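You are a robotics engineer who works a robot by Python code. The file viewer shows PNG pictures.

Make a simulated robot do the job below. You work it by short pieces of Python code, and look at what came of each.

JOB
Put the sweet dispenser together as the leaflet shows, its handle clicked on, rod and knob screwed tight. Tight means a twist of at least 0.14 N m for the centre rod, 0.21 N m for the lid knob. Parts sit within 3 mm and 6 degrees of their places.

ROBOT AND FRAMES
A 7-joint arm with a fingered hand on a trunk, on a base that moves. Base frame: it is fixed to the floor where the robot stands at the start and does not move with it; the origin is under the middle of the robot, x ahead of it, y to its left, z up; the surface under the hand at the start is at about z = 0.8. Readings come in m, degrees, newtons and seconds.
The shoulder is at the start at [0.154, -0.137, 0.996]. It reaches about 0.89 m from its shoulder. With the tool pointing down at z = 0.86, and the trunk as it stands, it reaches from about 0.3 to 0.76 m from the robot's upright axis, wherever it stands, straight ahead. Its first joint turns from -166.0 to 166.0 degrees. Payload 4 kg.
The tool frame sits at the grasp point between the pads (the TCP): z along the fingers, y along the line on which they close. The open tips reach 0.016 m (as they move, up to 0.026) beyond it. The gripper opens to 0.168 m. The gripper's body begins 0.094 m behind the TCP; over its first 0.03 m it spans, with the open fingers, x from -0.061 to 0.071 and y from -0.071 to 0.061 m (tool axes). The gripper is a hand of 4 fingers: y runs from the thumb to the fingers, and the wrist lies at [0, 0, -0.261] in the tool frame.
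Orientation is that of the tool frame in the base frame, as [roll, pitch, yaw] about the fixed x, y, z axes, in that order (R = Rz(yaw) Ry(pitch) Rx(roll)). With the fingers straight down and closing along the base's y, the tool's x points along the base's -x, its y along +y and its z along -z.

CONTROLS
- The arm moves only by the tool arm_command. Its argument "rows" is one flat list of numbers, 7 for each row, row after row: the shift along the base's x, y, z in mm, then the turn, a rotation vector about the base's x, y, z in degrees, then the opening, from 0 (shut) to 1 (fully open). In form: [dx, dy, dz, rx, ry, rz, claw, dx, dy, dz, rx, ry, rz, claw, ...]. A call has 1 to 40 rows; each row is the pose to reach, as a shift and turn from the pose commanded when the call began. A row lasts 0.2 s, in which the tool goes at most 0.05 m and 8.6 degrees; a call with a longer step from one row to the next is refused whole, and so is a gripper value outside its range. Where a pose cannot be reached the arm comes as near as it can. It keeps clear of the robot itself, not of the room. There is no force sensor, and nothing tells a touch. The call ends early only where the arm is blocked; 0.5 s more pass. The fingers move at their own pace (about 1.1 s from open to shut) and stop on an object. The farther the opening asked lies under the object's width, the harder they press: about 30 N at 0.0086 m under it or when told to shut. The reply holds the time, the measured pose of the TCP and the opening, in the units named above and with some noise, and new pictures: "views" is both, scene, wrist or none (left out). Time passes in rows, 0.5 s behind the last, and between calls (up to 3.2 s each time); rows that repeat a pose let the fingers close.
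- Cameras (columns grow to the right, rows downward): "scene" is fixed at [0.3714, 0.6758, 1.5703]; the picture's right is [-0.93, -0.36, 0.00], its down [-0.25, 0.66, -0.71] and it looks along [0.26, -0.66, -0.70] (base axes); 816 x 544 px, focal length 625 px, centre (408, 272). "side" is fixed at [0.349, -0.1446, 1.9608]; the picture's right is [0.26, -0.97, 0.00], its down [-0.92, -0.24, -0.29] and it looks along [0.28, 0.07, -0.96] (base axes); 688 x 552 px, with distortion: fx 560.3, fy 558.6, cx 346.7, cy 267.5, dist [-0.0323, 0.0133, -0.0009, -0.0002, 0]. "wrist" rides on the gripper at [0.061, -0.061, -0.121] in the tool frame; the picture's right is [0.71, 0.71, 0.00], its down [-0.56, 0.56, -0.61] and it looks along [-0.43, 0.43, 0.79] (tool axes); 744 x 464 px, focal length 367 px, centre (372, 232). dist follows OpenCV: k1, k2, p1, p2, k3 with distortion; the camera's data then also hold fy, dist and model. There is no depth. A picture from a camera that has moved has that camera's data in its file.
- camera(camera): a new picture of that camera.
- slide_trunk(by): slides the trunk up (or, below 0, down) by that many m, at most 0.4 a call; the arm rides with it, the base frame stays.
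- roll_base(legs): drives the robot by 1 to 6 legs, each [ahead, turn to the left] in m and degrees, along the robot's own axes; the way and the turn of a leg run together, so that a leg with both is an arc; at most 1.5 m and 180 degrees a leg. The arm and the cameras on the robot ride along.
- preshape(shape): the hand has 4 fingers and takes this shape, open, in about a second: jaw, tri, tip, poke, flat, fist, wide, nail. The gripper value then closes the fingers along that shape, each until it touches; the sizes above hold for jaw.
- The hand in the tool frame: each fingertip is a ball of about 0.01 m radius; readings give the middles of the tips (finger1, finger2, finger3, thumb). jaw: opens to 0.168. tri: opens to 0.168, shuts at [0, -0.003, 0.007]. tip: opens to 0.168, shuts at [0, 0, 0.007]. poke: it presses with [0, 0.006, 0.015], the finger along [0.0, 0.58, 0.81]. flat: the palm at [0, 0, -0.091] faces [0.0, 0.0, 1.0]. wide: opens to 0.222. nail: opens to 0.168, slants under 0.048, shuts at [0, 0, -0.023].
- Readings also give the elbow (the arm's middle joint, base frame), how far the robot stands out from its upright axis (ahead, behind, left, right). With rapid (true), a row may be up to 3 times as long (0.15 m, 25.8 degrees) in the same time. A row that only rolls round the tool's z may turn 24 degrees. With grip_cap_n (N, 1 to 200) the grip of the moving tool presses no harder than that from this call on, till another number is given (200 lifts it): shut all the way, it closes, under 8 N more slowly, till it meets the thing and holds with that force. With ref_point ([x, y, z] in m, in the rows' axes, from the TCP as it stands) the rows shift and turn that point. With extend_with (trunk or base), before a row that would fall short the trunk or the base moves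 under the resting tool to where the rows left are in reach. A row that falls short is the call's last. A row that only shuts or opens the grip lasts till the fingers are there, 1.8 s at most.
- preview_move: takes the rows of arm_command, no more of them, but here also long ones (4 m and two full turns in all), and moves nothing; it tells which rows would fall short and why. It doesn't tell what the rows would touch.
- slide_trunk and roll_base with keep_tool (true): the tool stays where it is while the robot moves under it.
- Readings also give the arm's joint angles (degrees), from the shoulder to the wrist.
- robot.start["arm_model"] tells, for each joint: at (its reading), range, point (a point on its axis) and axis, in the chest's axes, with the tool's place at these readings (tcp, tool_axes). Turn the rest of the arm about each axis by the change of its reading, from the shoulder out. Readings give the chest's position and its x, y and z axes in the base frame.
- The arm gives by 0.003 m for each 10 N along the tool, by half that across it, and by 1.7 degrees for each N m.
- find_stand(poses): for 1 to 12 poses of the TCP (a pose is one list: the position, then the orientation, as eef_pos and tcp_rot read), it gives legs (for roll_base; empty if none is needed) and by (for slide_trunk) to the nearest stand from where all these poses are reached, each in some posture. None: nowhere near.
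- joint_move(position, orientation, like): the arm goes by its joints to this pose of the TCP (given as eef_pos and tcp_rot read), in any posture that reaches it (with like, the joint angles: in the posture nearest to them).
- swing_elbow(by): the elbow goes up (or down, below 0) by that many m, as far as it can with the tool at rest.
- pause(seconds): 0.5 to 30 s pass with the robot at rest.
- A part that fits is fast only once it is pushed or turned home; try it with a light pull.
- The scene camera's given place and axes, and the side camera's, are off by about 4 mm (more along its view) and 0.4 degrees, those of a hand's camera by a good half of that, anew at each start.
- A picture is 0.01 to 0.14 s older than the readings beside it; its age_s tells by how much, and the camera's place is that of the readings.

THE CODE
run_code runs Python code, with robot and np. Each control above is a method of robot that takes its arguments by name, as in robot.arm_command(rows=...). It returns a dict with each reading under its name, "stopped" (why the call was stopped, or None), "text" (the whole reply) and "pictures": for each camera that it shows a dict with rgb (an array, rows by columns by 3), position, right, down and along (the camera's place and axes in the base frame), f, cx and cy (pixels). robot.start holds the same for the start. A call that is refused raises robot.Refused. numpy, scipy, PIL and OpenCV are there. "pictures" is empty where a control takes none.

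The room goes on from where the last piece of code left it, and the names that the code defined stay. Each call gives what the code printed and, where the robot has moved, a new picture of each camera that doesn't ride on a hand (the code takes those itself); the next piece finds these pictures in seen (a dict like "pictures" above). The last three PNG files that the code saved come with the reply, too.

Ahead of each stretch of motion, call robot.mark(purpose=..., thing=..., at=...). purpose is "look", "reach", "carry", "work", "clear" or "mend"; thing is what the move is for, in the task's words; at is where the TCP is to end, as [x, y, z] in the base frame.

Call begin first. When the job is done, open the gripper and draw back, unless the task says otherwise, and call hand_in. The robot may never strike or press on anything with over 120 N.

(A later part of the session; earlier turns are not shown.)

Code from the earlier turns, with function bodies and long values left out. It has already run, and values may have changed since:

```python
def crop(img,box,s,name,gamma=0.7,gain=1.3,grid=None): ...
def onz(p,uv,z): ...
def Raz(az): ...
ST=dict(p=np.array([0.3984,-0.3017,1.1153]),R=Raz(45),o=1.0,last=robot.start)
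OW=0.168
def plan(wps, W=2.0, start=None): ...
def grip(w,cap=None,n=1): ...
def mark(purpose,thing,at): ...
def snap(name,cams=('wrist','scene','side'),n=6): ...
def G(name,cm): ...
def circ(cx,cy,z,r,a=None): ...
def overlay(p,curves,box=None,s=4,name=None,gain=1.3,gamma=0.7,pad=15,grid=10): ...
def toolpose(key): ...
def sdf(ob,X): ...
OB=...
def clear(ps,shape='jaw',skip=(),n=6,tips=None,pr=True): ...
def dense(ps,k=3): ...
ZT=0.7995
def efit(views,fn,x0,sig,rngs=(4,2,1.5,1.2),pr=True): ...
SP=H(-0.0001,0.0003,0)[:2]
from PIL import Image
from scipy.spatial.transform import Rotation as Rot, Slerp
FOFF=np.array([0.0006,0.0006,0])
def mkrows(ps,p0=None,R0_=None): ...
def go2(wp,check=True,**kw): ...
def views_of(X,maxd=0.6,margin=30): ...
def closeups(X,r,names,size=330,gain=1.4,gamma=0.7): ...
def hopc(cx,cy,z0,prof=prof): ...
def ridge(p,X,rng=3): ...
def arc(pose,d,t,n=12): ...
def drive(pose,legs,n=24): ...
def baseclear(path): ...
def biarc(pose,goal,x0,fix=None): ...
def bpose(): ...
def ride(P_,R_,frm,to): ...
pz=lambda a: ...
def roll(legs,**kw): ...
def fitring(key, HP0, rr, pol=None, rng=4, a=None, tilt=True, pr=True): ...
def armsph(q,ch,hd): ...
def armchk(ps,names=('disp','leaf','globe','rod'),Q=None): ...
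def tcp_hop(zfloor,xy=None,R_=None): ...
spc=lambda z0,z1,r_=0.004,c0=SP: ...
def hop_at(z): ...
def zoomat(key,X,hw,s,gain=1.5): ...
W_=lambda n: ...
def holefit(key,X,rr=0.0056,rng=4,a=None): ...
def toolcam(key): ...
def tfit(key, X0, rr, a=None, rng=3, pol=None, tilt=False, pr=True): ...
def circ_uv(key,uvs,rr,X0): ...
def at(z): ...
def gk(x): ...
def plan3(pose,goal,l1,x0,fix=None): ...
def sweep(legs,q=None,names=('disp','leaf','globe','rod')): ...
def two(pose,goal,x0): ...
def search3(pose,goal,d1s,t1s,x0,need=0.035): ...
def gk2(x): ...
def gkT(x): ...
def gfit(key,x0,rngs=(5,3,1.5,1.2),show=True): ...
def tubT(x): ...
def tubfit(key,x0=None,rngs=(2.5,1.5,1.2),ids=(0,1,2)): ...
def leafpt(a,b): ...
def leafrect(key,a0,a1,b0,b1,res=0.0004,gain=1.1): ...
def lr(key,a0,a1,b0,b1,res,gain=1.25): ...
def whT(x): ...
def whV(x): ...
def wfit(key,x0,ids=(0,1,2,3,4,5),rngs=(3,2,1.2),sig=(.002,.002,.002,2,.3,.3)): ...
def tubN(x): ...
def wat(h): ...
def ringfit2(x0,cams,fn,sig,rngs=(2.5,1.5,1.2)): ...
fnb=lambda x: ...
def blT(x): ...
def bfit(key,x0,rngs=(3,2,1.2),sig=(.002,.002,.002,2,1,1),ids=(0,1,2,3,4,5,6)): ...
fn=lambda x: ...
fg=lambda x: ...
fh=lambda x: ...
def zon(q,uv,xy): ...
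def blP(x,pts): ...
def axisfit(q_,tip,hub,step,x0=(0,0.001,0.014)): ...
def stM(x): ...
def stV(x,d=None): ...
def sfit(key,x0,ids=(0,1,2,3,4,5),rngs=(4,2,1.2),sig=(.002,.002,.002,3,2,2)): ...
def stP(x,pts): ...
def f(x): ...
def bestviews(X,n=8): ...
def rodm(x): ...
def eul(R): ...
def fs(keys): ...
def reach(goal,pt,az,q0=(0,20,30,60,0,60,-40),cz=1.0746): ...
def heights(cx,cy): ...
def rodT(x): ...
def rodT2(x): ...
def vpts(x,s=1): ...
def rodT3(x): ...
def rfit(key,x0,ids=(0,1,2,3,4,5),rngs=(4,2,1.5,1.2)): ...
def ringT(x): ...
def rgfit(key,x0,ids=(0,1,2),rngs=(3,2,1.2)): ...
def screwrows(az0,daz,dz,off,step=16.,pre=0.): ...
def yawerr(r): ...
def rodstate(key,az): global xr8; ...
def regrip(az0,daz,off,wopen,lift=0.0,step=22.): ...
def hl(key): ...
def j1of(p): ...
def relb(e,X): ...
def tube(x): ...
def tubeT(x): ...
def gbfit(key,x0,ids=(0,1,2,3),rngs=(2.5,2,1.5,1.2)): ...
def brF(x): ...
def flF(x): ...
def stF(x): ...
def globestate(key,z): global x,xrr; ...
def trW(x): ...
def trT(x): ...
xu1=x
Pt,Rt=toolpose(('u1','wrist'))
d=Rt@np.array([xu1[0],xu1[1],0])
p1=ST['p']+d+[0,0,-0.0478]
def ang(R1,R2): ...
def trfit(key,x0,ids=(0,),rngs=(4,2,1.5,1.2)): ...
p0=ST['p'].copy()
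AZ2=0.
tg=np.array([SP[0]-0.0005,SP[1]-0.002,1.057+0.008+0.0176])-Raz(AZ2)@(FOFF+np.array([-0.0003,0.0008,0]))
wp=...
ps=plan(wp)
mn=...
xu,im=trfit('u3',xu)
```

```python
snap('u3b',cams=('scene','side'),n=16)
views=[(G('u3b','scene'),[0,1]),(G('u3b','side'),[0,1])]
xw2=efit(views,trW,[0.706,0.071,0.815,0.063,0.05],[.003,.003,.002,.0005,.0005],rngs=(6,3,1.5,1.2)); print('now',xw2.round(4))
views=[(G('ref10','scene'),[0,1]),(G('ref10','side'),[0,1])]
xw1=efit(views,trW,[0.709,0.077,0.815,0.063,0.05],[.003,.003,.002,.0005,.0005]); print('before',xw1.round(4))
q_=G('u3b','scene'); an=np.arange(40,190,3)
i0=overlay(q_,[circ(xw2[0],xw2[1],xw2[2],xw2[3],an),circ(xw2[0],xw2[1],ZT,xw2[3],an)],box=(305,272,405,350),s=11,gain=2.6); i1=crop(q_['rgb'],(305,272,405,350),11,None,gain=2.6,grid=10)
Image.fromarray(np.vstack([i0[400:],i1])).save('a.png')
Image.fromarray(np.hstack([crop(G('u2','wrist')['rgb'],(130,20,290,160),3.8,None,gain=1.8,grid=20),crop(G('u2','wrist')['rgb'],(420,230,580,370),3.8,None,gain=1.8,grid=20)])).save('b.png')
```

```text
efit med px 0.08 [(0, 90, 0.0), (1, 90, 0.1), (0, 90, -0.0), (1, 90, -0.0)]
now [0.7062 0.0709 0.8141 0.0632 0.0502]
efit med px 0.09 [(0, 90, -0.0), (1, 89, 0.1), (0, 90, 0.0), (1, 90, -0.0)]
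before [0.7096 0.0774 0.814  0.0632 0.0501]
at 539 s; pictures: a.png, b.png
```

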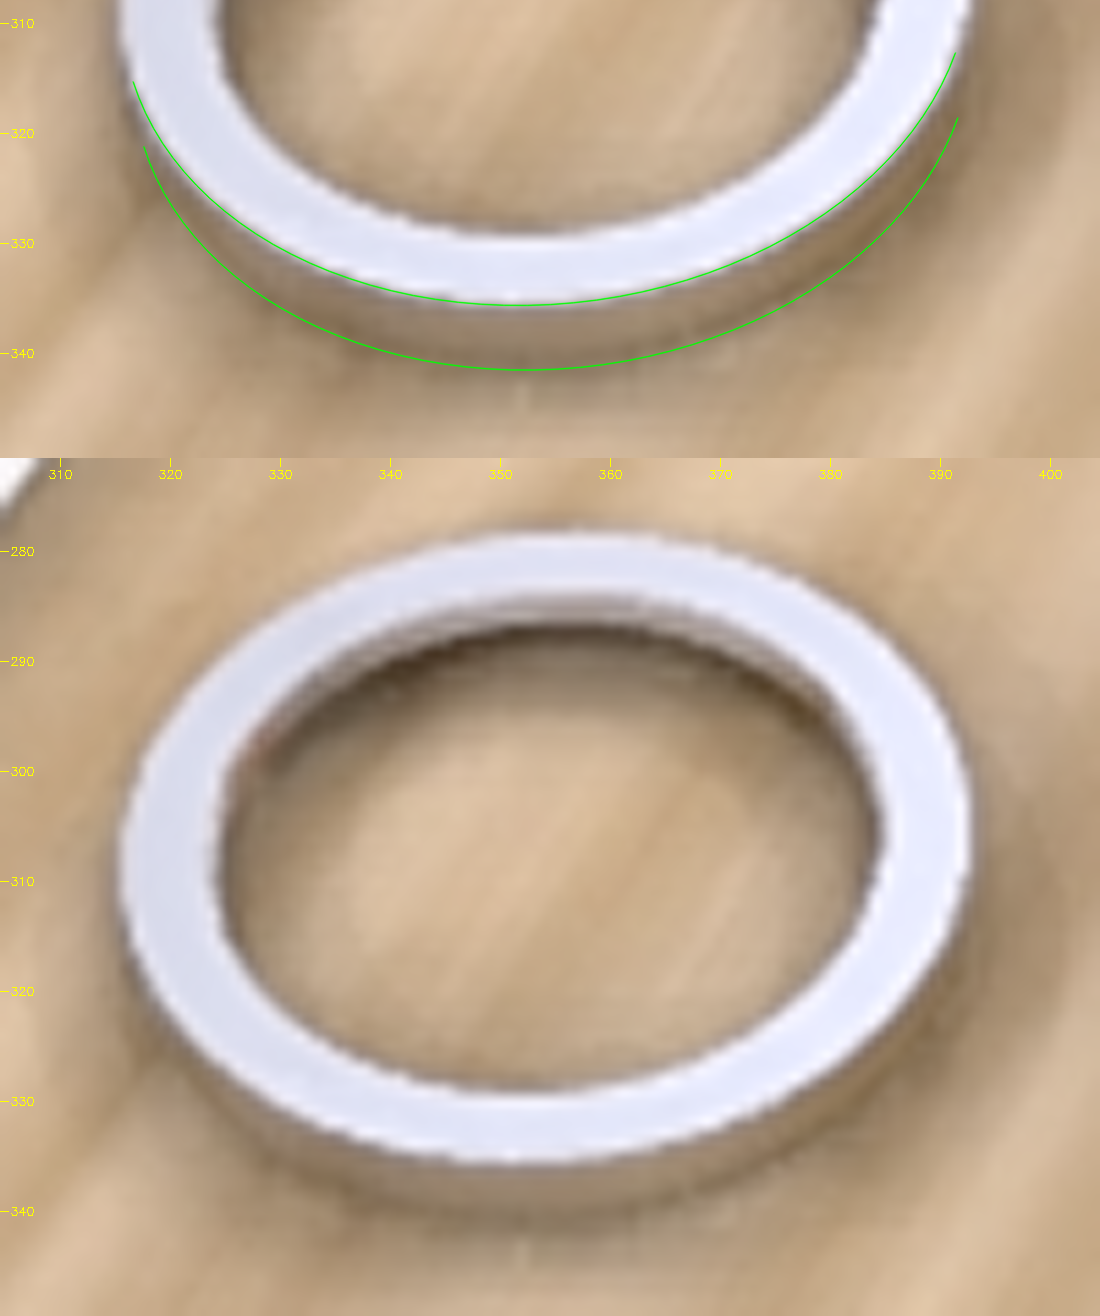

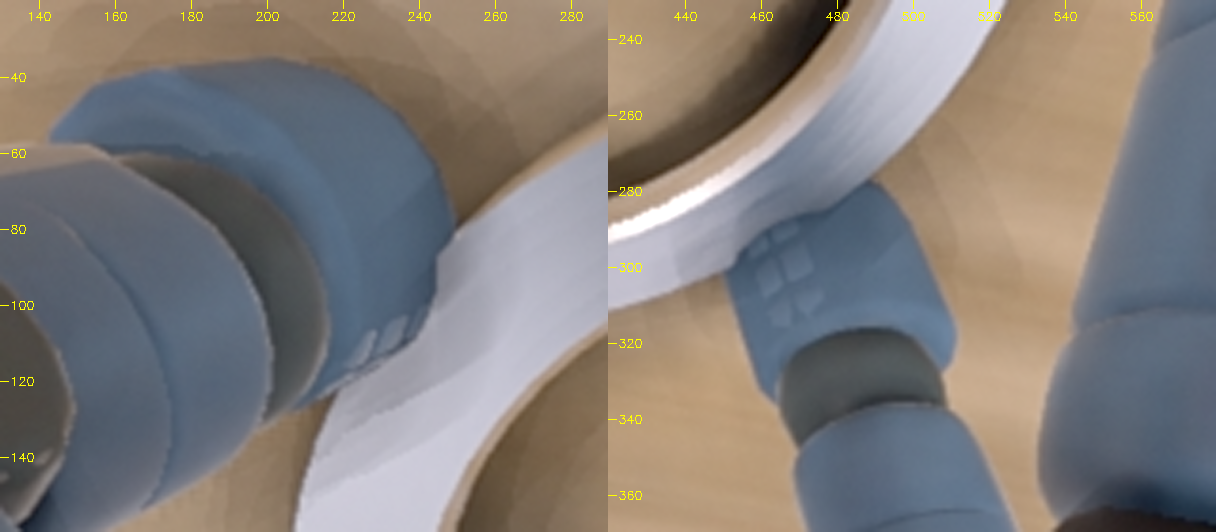

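```python
AZ=16.; Xt=np.array([0.7062,0.0690,0.816]); OB['topring']=('cyl',0.7062,0.0709,0.8,0.8145,0.063)
hov=Xt+[0,0,0.035]-Raz(AZ)@FOFF; p0=ST['p'].copy()
wp=[(p0+[0,0,0.055],None,0.135,0.6),([0.60,-0.035,1.152],Raz(5),0.15,0.7),([0.673,0.06,1.07],Raz(12),0.155,0.8),([0.703,0.07,0.92],Raz(AZ),0.155,0.8),(hov,Raz(AZ),0.152,0.5)]
clear(dense(plan(wp)))
mark('mend','silver top ring',Xt)
r=go2(wp)
snap('u4',cams=('wrist',))
xu,im=trfit('u4',[0,0,0.036,0,0],rngs=(6,3,1.5,1.2)); Image.fromarray(im).save('a.png'); print(r['fingertips'])
```

```text
clear: globe 11.0(r0,f1), topring 25.9(r59,f1), rod 28.2(r18,f3), table 34.3(r59,f0), leaf 40.5(r59,f2), plate 58.1(r59,f3)
t 543.9 pos [0.7076, 0.0699, 0.8492] open 0.1524 q [25.1, 15.2, 28.6, 106.5, -0.1, 45.1, -52.8] err [ 1.2  1.7 -1.8] 0.36
efit med px 0.08 [(0, 90, -0.0)]
u4 ring top [-0.  -1.  34.5] tilt [ 0.01 -0.17]
[[0.0862, -0.0001, 0.0071], [-0.0005, 0.0851, 0.007], [-0.0861, -0.0007, 0.0071], [-0.0005, -0.0847, 0.0066]]
at 544 s; pictures: scene, side, a.png
```

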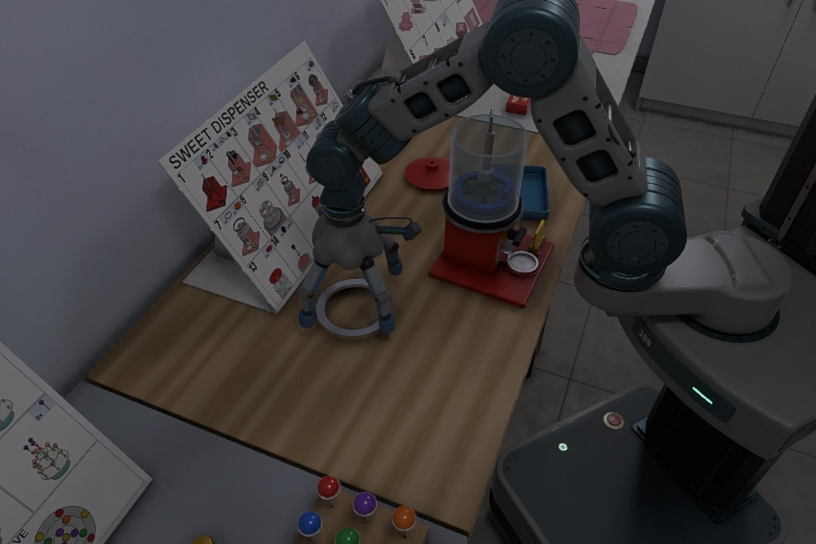

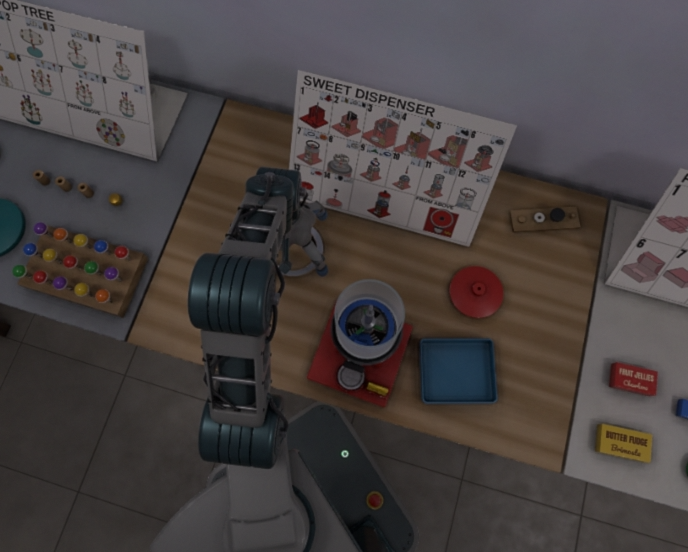

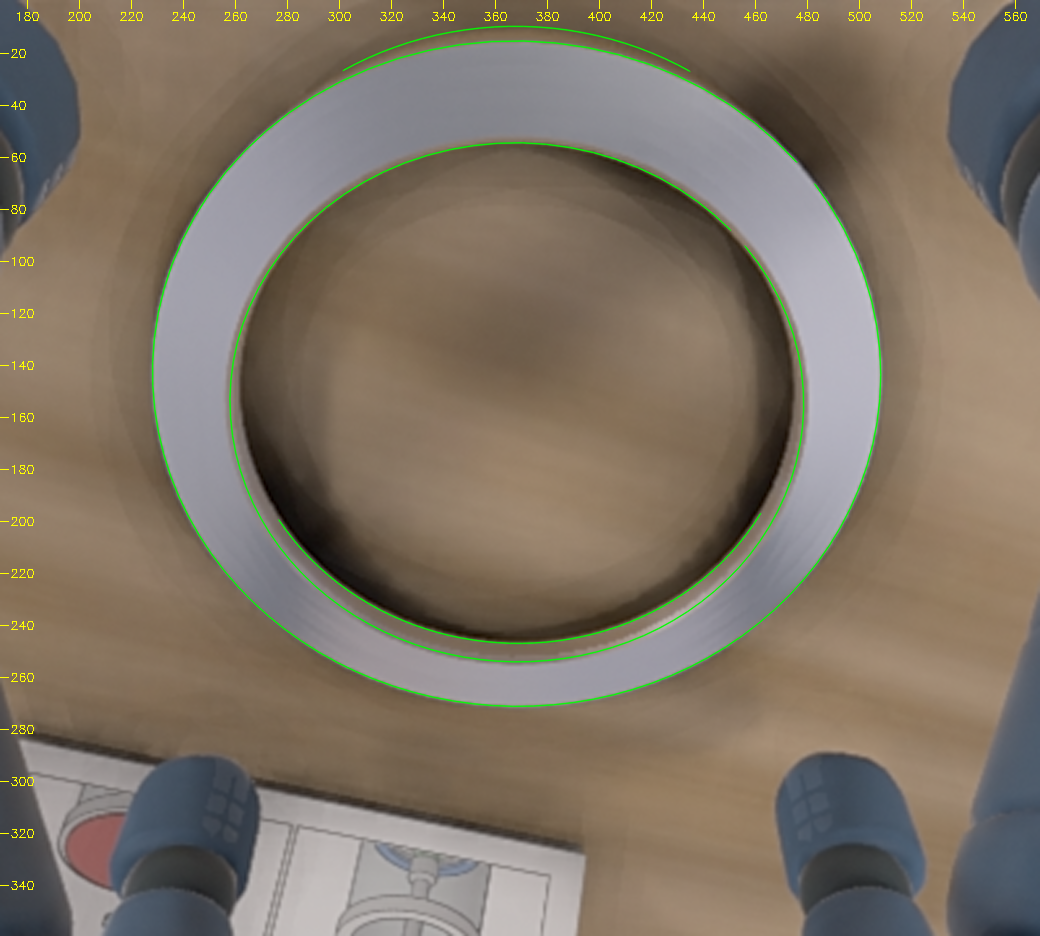

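```python
Pt,Rt=toolpose(('u4','wrist'))
d=Rt@np.array([xu[0]+0.0002,xu[1]-0.0003,0]); d[2]=0
p1=ST['p']+d+[0,0,-0.0345]
r=go2([(ST['p']+d+[0,0,-0.018],None,0.148,0.3),(p1,None,0.14,0.15)])
r=grip(0.105,cap=5,n=2)
snap('u5')
xu,im=trfit('u5',[0,0.0005,0.0005,0,0]); Image.fromarray(im).save('a.png')
Image.fromarray(zoomat(('u5','scene'),[0.706,0.071,0.82],55,9,gain=2.4)).save('b.png')
```

```text
t 545.7 pos [0.7054, 0.0673, 0.8163] open 0.1383 q [25.2, 15.2, 33.0, 107.6, -0.1, 39.6, -53.0] err [-0.3  0.2 -0.2] 0.32
t 546.6 pos [0.7053, 0.0671, 0.8167] rot [180.0, -0.2, 151.3] open 0.1181 q [25.2, 15.3, 33.0, 107.5, -0.1, 39.7, -53.0] stopped None err mm [-0.4 -0.   0.2] deg 0.36
tips [[0.07, 0.0004, 0.0065], [-0.0002, 0.0711, 0.006], [-0.071, 0.0007, 0.0061], [-0.0001, -0.0698, 0.0065]]
efit med px 0.09 [(0, 87, 0.0)]
u5 ring top [-0.9  1.   1.3] tilt [ 0.19 -0.06]
at 547 s; pictures: scene, side, a.png, b.png
```

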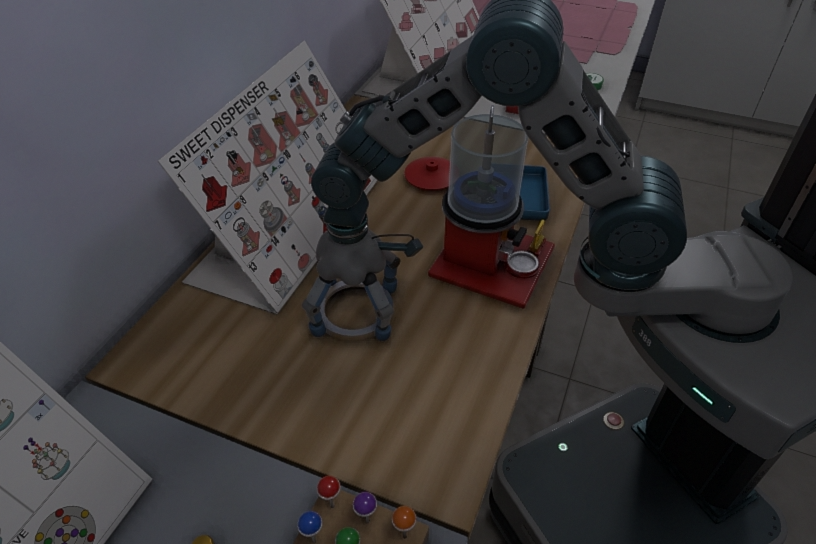

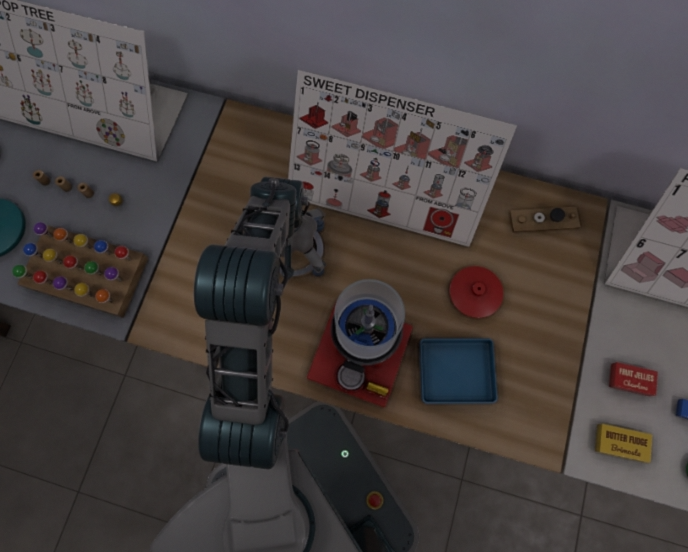

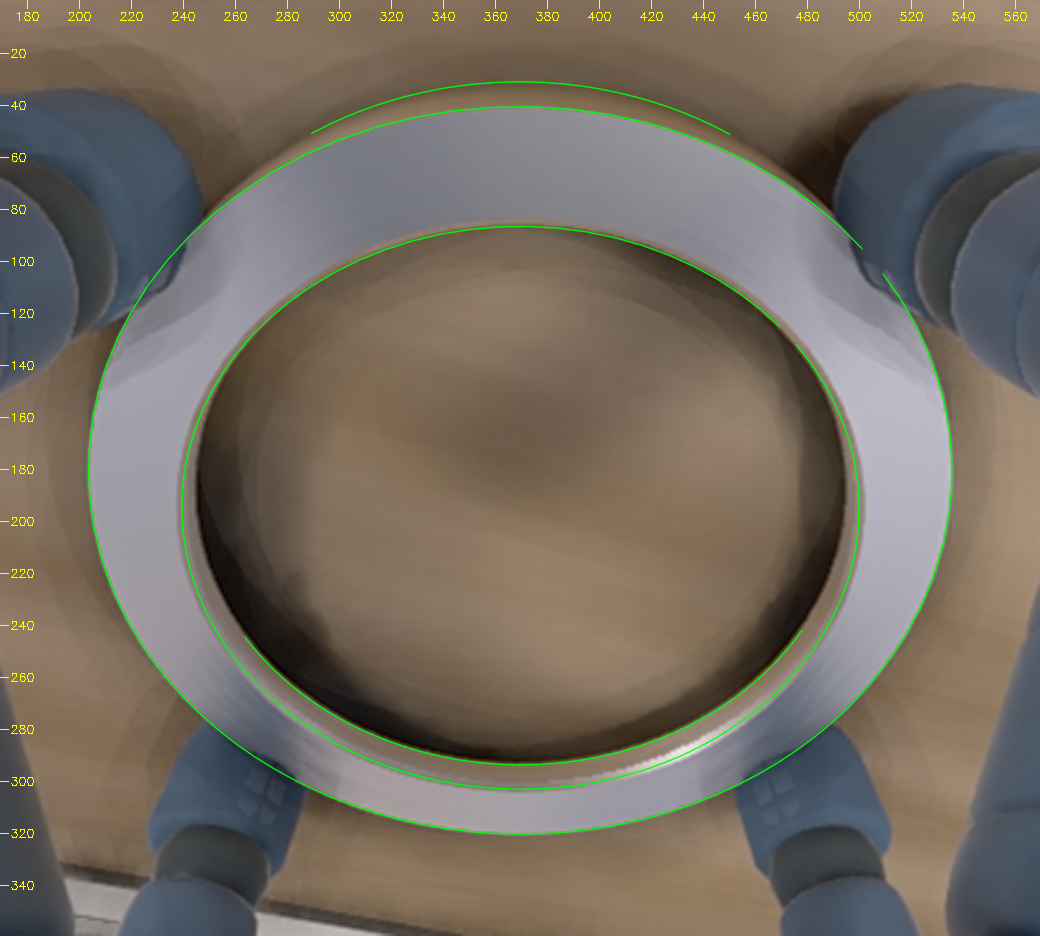

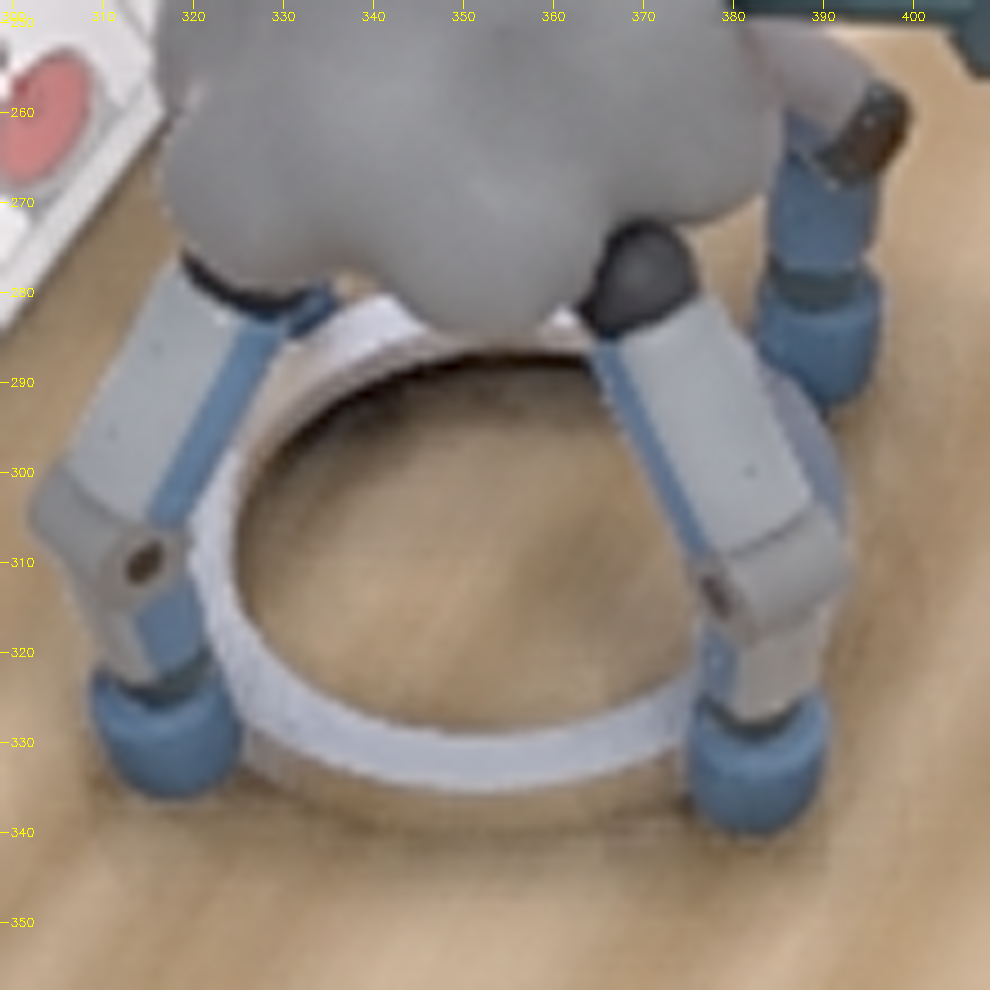

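```python
p0=ST['p'].copy()
r=go2([(p0+[0,0,0.012],None,None,0.06)],grip_cap_n=8); print(r['fingertips'])
for k in ('u6','u6b','u6c'):
    snap(k,cams=('wrist',),n=3); xu,im=trfit(k,xu)
Image.fromarray(im).save('a.png')
snap('u6s',cams=('scene',)); Image.fromarray(zoomat(('u6s','scene'),[0.706,0.071,0.82],55,9,gain=2.4)).save('b.png')
```

```text
t 548.2 pos [0.7062, 0.0688, 0.8269] open 0.1187 q [25.2, 15.2, 31.3, 107.5, -0.1, 41.3, -53.0] err [ 0.5  1.7 -1.6] 0.36
[[0.0691, -0.0007, 0.0071], [0.0003, 0.0706, 0.0073], [-0.0695, -0.0001, 0.0078], [-0.0001, -0.0694, 0.0069]]
efit med px 0.09 [(0, 85, -0.0)]
u6 ring top [-1.   1.   1.6] tilt [0.35 0.02]
efit med px 0.09 [(0, 84, 0.0)]
u6b ring top [-1.   1.   1.6] tilt [0.35 0.02]
efit med px 0.08 [(0, 84, -0.0)]
u6c ring top [-1.   1.   1.6] tilt [0.36 0.02]
at 548 s; pictures: scene, side, a.png, b.png
```

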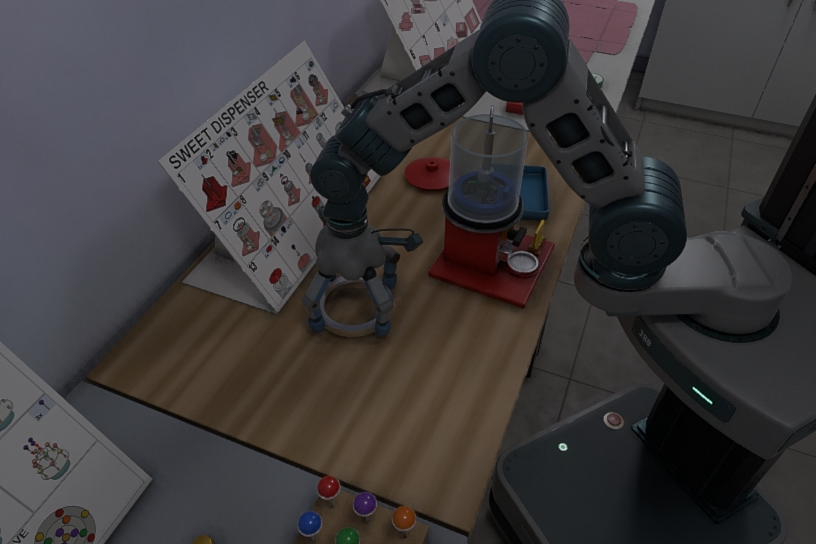

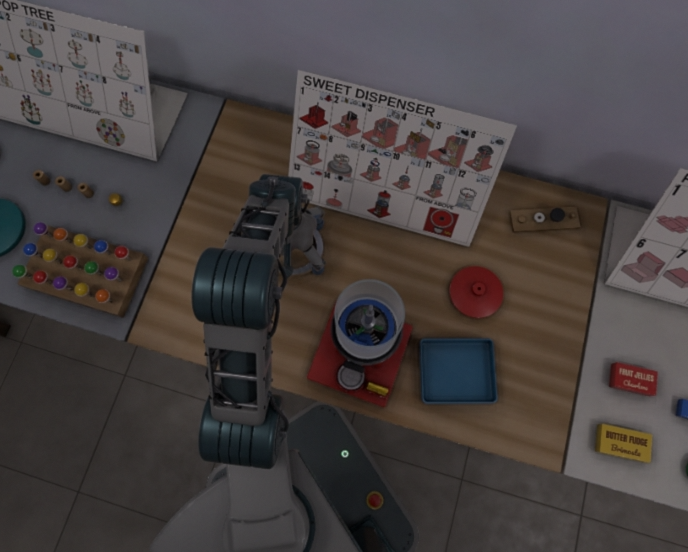

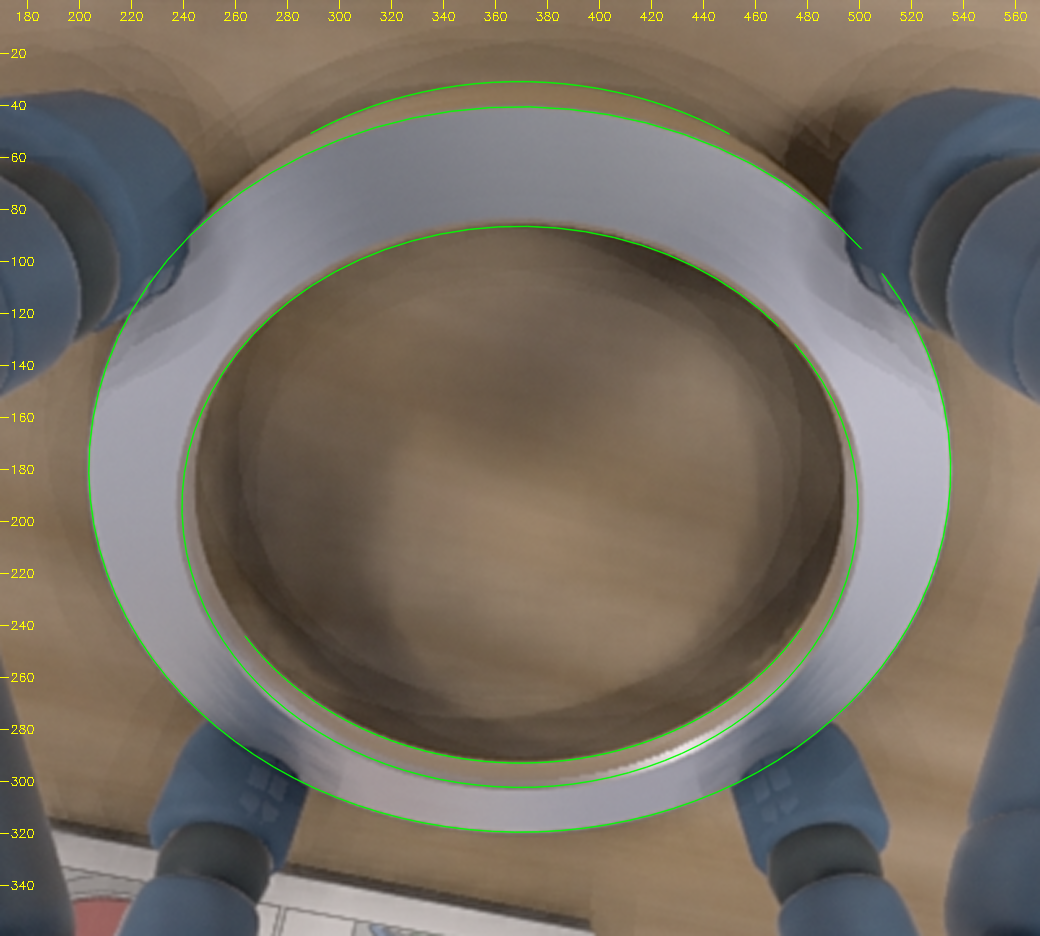

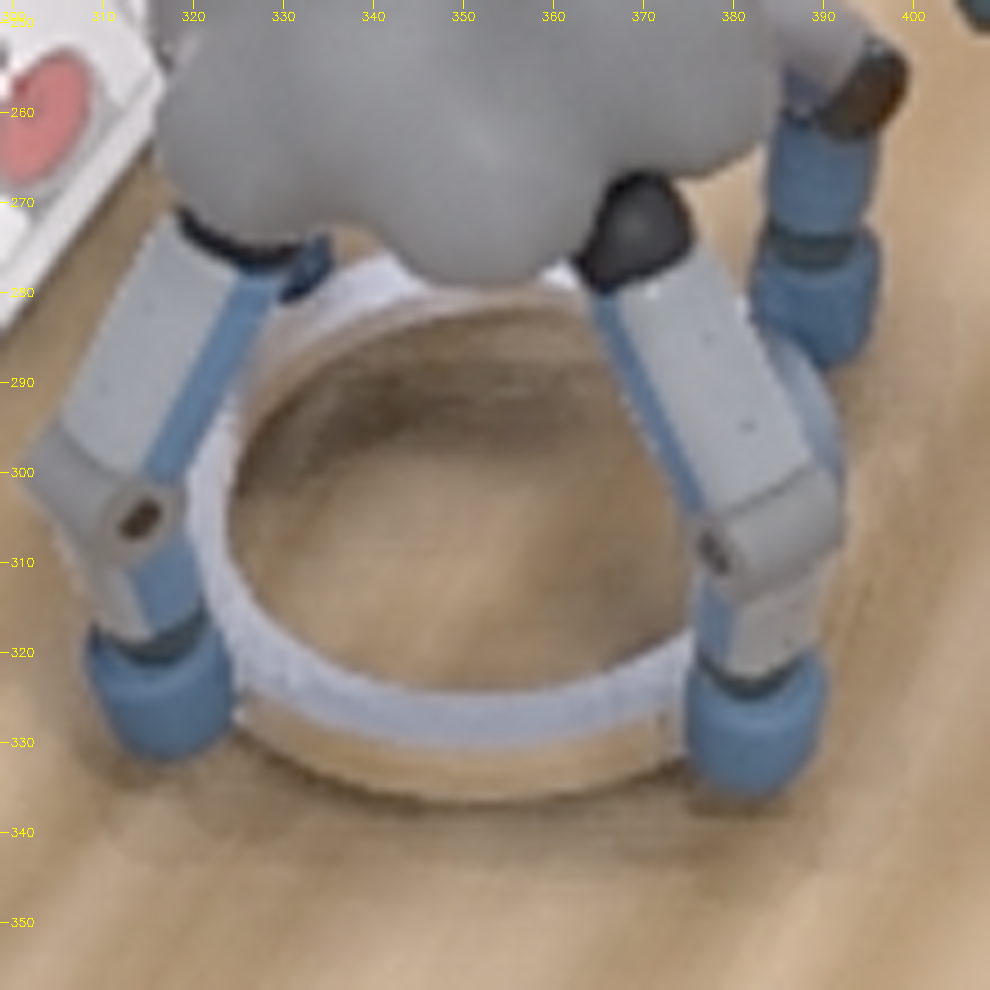

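```python
mark('carry','silver top ring',[SP[0],SP[1],1.066])
r=go2([(ST['p']+[-0.002,0,0.05],None,None,0.18)]); print(r['fingertips'])
snap('u7',cams=('wrist',),n=4); xu,im=trfit('u7',xu)
```

```text
t 550.3 pos [0.7053, 0.0677, 0.8766] open 0.1187 q [25.2, 15.1, 24.5, 106.4, -0.1, 49.3, -52.8] err [ 1.6  0.6 -1.9] 0.36
[[0.0691, -0.0007, 0.0071], [0.0003, 0.0706, 0.0073], [-0.0695, -0.0001, 0.0078], [-0.0001, -0.0694, 0.0069]]
efit med px 0.12 [(0, 83, -0.0)]
u7 ring top [-1.   1.   1.6] tilt [0.38 0.04]
at 550 s; pictures: scene, side
```

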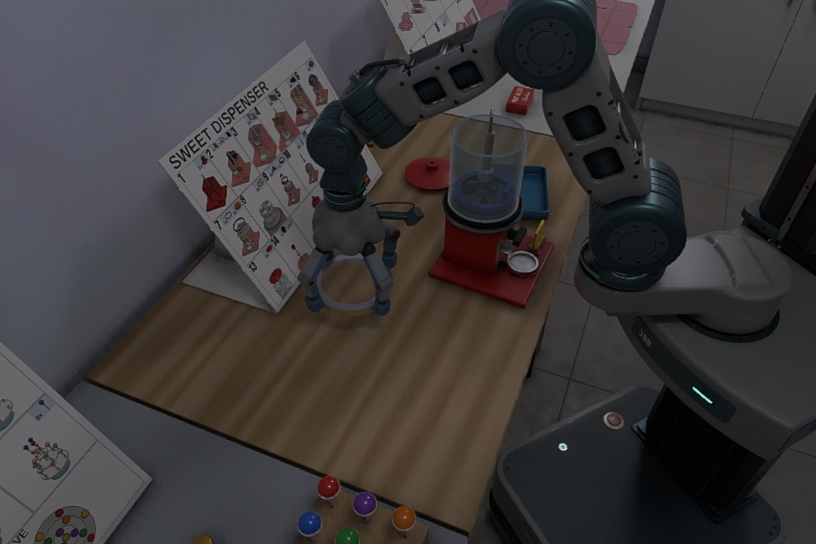

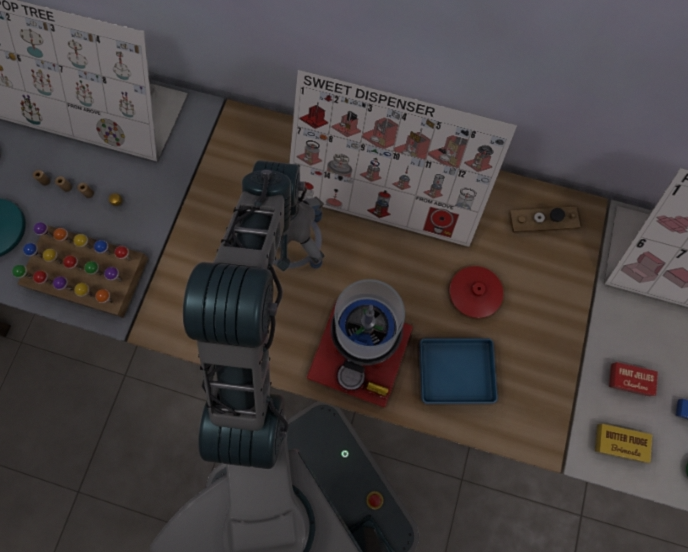

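```python
xg3,b3,im=gbfit('u3',[0,0,0.024,0,0],ids=(0,1),rngs=(5,3,2,1.2))
AZ2=0.; tg_old=np.array([SP[0]-0.0005,SP[1]-0.002,1.057+0.008+0.0176])-Raz(AZ2)@(FOFF+np.array([-0.0003,0.0008,0]))
tg=tg_old+Raz(0)@np.r_[xg3[:2]-xu[:2],0]; print(tg_old,tg)
wp=[([0.698,0.064,0.95],Raz(15),None,0.4),([0.668,0.043,1.08],Raz(11),None,0.45),([0.61,-0.035,1.145],Raz(5),None,0.45),(np.r_[tg[:2],1.142],Raz(AZ2),None,0.4),(tg+[0,0,0.02],None,None,0.35),(tg,None,None,0.22)]
ps=plan(wp); clear(dense(ps),skip=('topring',))
r=go2(wp)
snap('u8')
xu,im=trfit('u8',xu); Image.fromarray(crop(G('u8','wrist')['rgb'],(170,0,570,360),2.8,None,grid=20)).save('a.png')
Image.fromarray(zoomat(('u8','scene'),[*SP[:2],1.06],60,7,gain=2.0)).save('b.png')
```

```text
efit med px 0.31 [(0, 40, 0.2), (1, 69, -0.1)]
u3 top [-1.7  1.3 24.7] tilt [0.44 1.17] bottom [  0.9   0.4 150.5]
[ 0.55360983 -0.13017691  1.0826    ] [ 0.55435802 -0.13044853  1.0826    ]
clear: globe 8.4(r89,f1), rod 22.4(r61,f3), table 63.3(r0,f0), leaf 75.5(r0,f2), hopper 87.8(r0,f3), apron 87.8(r0,f0)
t 556.6 pos [0.5558, -0.1291, 1.0803] open 0.1049 q [47.3, 22.2, -21.0, 116.4, -0.8, 84.6, -65.1] err [ 1.4  1.3 -2.3] 0.1
efit med px 0.23 [(0, 32, 0.0)]
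u8 ring top [-1.5  1.3  2.5] tilt [-0.38 -0.66]
at 557 s; pictures: scene, side, a.png, b.png
```

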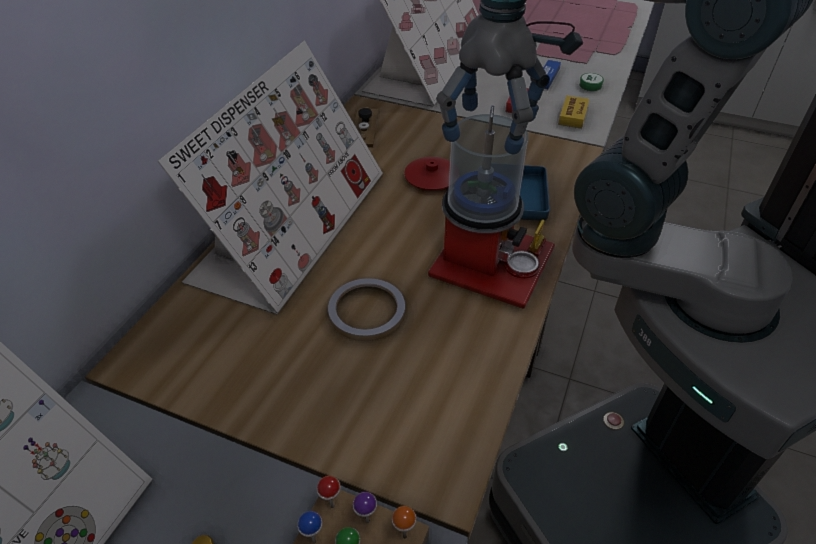

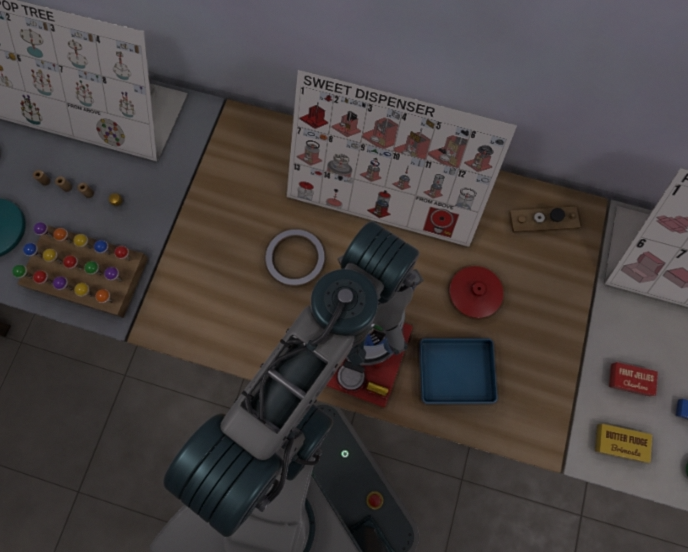

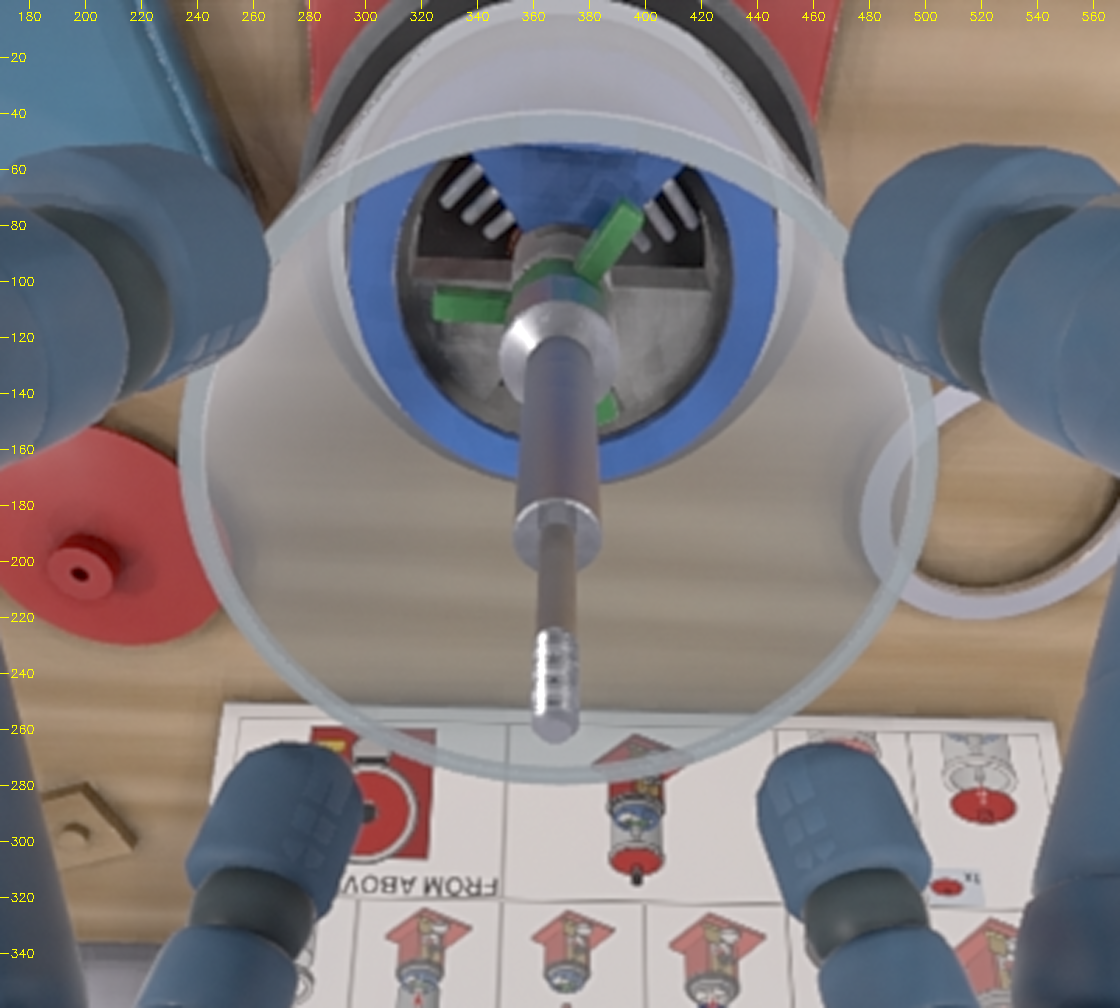

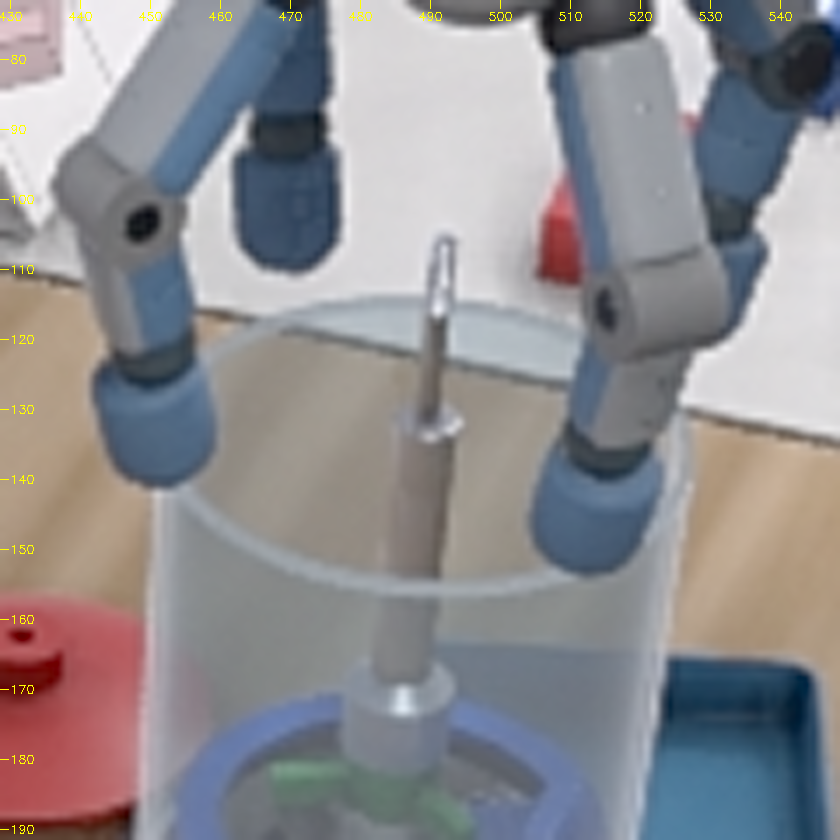

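```python
print(ST['last']['text'])
rows=np.array(mkrows(ps,p0=np.array([0.7037,0.0671,0.8785]),R0_=Raz(16))).reshape(-1,7); print(len(rows)); print(rows[:16].round(2))
snap('u8b',cams=('scene','side'),n=12)
views=[(G('u8b','scene'),[0,1]),(G('u8b','side'),[0,1])]
X0=onz(G('u8b','scene'),np.array([367.,308.]),0.814); print(X0)
xw2=efit(views,trW,[X0[0],X0[1],0.814,0.063,0.05],[.003,.003,.002,.0005,.0005],rngs=(6,3,1.5,1.2)); print('now',xw2.round(4))
print(robot.start['text'][:1500] if 'text' in robot.start else robot.start.keys())
```

```text
clock: 556.6
eef_pos: [0.5558, -0.1291, 1.0803]
tcp_rot: [179.9, 0.0, 135.0]
opening: 0.1049
shape: jaw
fingertips: [[0.0628, 0.0006, 0.007], [-0.0006, 0.062, 0.0071], [-0.0618, -0.0005, 0.0072], [0.0008, -0.0623, 0.0072]]
joint angles: [47.3, 22.2, -21.0, 116.4, -0.8, 84.6, -65.1]
elbow: [0.2835, -0.0285, 1.3332]
joints allow a turn about the tool's z of: [250.0, -130.0]
trunk travel left (down, up): [-0.559, 0.031]
robot x, y, heading: [0.1362, -0.0979, 48.8]
stands out: [0.348, 0.26, 0.267, 0.429]
chest position: [0.1356, -0.0976, 1.0739]
chest axes: [[0.661, 0.7504, -0.0001], [-0.7504, 0.661, 0.0001], [0.0001, 0.0, 1.0]]
30
[[ -0.4   -0.19   4.54   0.     0.    -0.06   0.62]
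 [ -1.42  -0.75  17.35   0.     0.    -0.24   0.62]
 [ -2.79  -1.5   34.69   0.     0.    -0.49   0.62]
 [ -4.16  -2.25  52.04   0.     0.    -0.73   0.62]
 [ -6.14  -3.48  69.7    0.     0.    -1.04   0.62]
 [ -9.54  -5.79  88.08   0.     0.    -1.51   0.62]
 [-13.88  -8.82 106.93   0.     0.    -2.09   0.62]
 [-18.23 -11.87 125.79   0.     0.    -2.67   0.62]
 [-22.58 -14.92 144.65   0.     0.    -3.25   0.62]
 [-26.93 -17.96 163.51   0.     0.    -3.83   0.62]
 [-31.29 -21.01 182.37   0.     0.    -4.41   0.62]
 [-37.01 -26.61 199.2    0.     0.    -5.1    0.62]
 [-45.28 -36.99 212.23   0.     0.    -5.99   0.62]
 [-55.   -50.06 223.13   0.     0.    -7.     0.62]
 [-64.72 -63.13 234.02   0.     0.    -8.     0.62]
 [-74.44 -76.2  244.92   0.     0.    -9.01   0.62]]
[0.68470493 0.06790108 0.814     ]
efit med px 0.07 [(0, 90, 0.0), (1, 90, 0.0), (0, 90, 0.0), (1, 90, -0.0)]
now [0.6882 0.0631 0.814  0.0632 0.0502]
clock: 0.0
eef_pos: [0.3982, -0.302, 1.1154]
tcp_rot: [180.0, 0.0, 179.9]
opening: 0.1681
shape: jaw
fingertips: [[0.093, 0.0, 0.0071], [0.0, 0.0932, 0.0072], [-0.0931, -0.0003, 0.0065], [-0.0005, -0.0933, 0.0073]]
joint angles: [55.5, -16.4, -5.2, 95.2, -20.7, 90.0, -108.4]
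elbow: [0.1633, -0.1456, 1.3382]
trunk travel left (down, up): [-0.56, 0.03]
robot x, y, heading: [-0.0002, -0.0003, -0.2]
stands out: [0.503, 0.255, 0.267, 0.407]
chest position: [0.0006, 0.0003, 1.0756]
chest axes: [[1.0, 0.0, 0.0], [0.0, 1.0, 0.0], [0.0, 0.0, 1.0]]
at 557 s; pictures: none, as the robot has not moved
```

```python
AZ=10.; Xt=np.array([0.6882,0.0605,0.816]); OB['topring']=('cyl',0.6882,0.0631,0.8,0.8145,0.063)
hov=Xt+[0,0,0.035]-Raz(AZ)@FOFF; p0=ST['p'].copy()
wp=[(p0+[0,0,0.055],None,0.135,0.6),([0.60,-0.035,1.152],Raz(4),0.15,0.7),([0.668,0.055,1.07],Raz(8),0.152,0.8),([0.686,0.061,0.92],Raz(AZ),0.152,0.8),(hov,Raz(AZ),0.152,0.5)]
clear(dense(plan(wp)))
mark('mend','silver top ring',Xt)
r=go2(wp)
snap('v1',cams=('wrist',))
xu,im=trfit('v1',[0,0,0.0345,0,0],rngs=(6,3,1.5,1.2)); 
Pt,Rt=toolpose(('v1','wrist'))
d=Rt@np.array([xu[0]+0.0003,xu[1]-0.0005,0]); d[2]=0
p1=ST['p']+d+[0,0,-(xu[2]-0.0003)]
clear(dense(plan([(p1,None,0.14,0.15)])))
r=go2([(ST['p']+d+[0,0,-0.018],None,0.148,0.3),(p1,None,0.14,0.15)])
r=grip(0.0,cap=22,n=2)
snap('v2')
xu,im=trfit('v2',[0,0.0005,0.001,0,0]); Image.fromarray(im).save('a.png')
Image.fromarray(zoomat(('v2','scene'),[0.688,0.063,0.82],55,9,gain=2.4)).save('b.png')
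```

```text
clear: globe 10.8(r0,f1), topring 25.6(r56,f1), rod 28.4(r18,f3), table 34.3(r56,f0), plate 41.9(r56,f3), apron 58.8(r56,f0)
t 560.8 pos [0.6884, 0.0611, 0.8497] open 0.1527 q [27.3, 12.8, 24.8, 112.7, 0.0, 42.6, -46.3] err [ 0.1  1.4 -1.3] 0.24
efit med px 0.06 [(0, 90, 0.0)]
v1 ring top [-0.7  0.3 35.9] tilt [0.01 0.03]
clear: table -1.3(r23,f0), topring 2.5(r23,f1), apron 23.2(r23,f0), plate 36.2(r18,f3), leaf 53.8(r23,f2), wb 69.9(r0,f3)
t 562.7 pos [0.689, 0.0599, 0.8154] open 0.1413 q [27.5, 12.7, 30.1, 113.1, 0.1, 36.9, -46.4] err [ 0.4  0.7 -0. ] 0.22
t 563.7 pos [0.6889, 0.0598, 0.8158] rot [-179.9, 0.0, 144.8] open 0.1203 q [27.4, 12.8, 30.0, 113.1, 0.1, 36.9, -46.4] stopped None err mm [0.3 0.6 0.4] deg 0.22
tips [[0.071, 0.0, 0.0054], [0.0, 0.0725, 0.0062], [-0.0701, -0.0002, 0.0054], [0.0001, -0.0702, 0.0057]]
efit med px 0.08 [(0, 90, -0.0)]
v2 ring top [0.1 0.7 1.3] tilt [0.07 0.11]
at 564 s; pictures: scene, side, a.png, b.png
```

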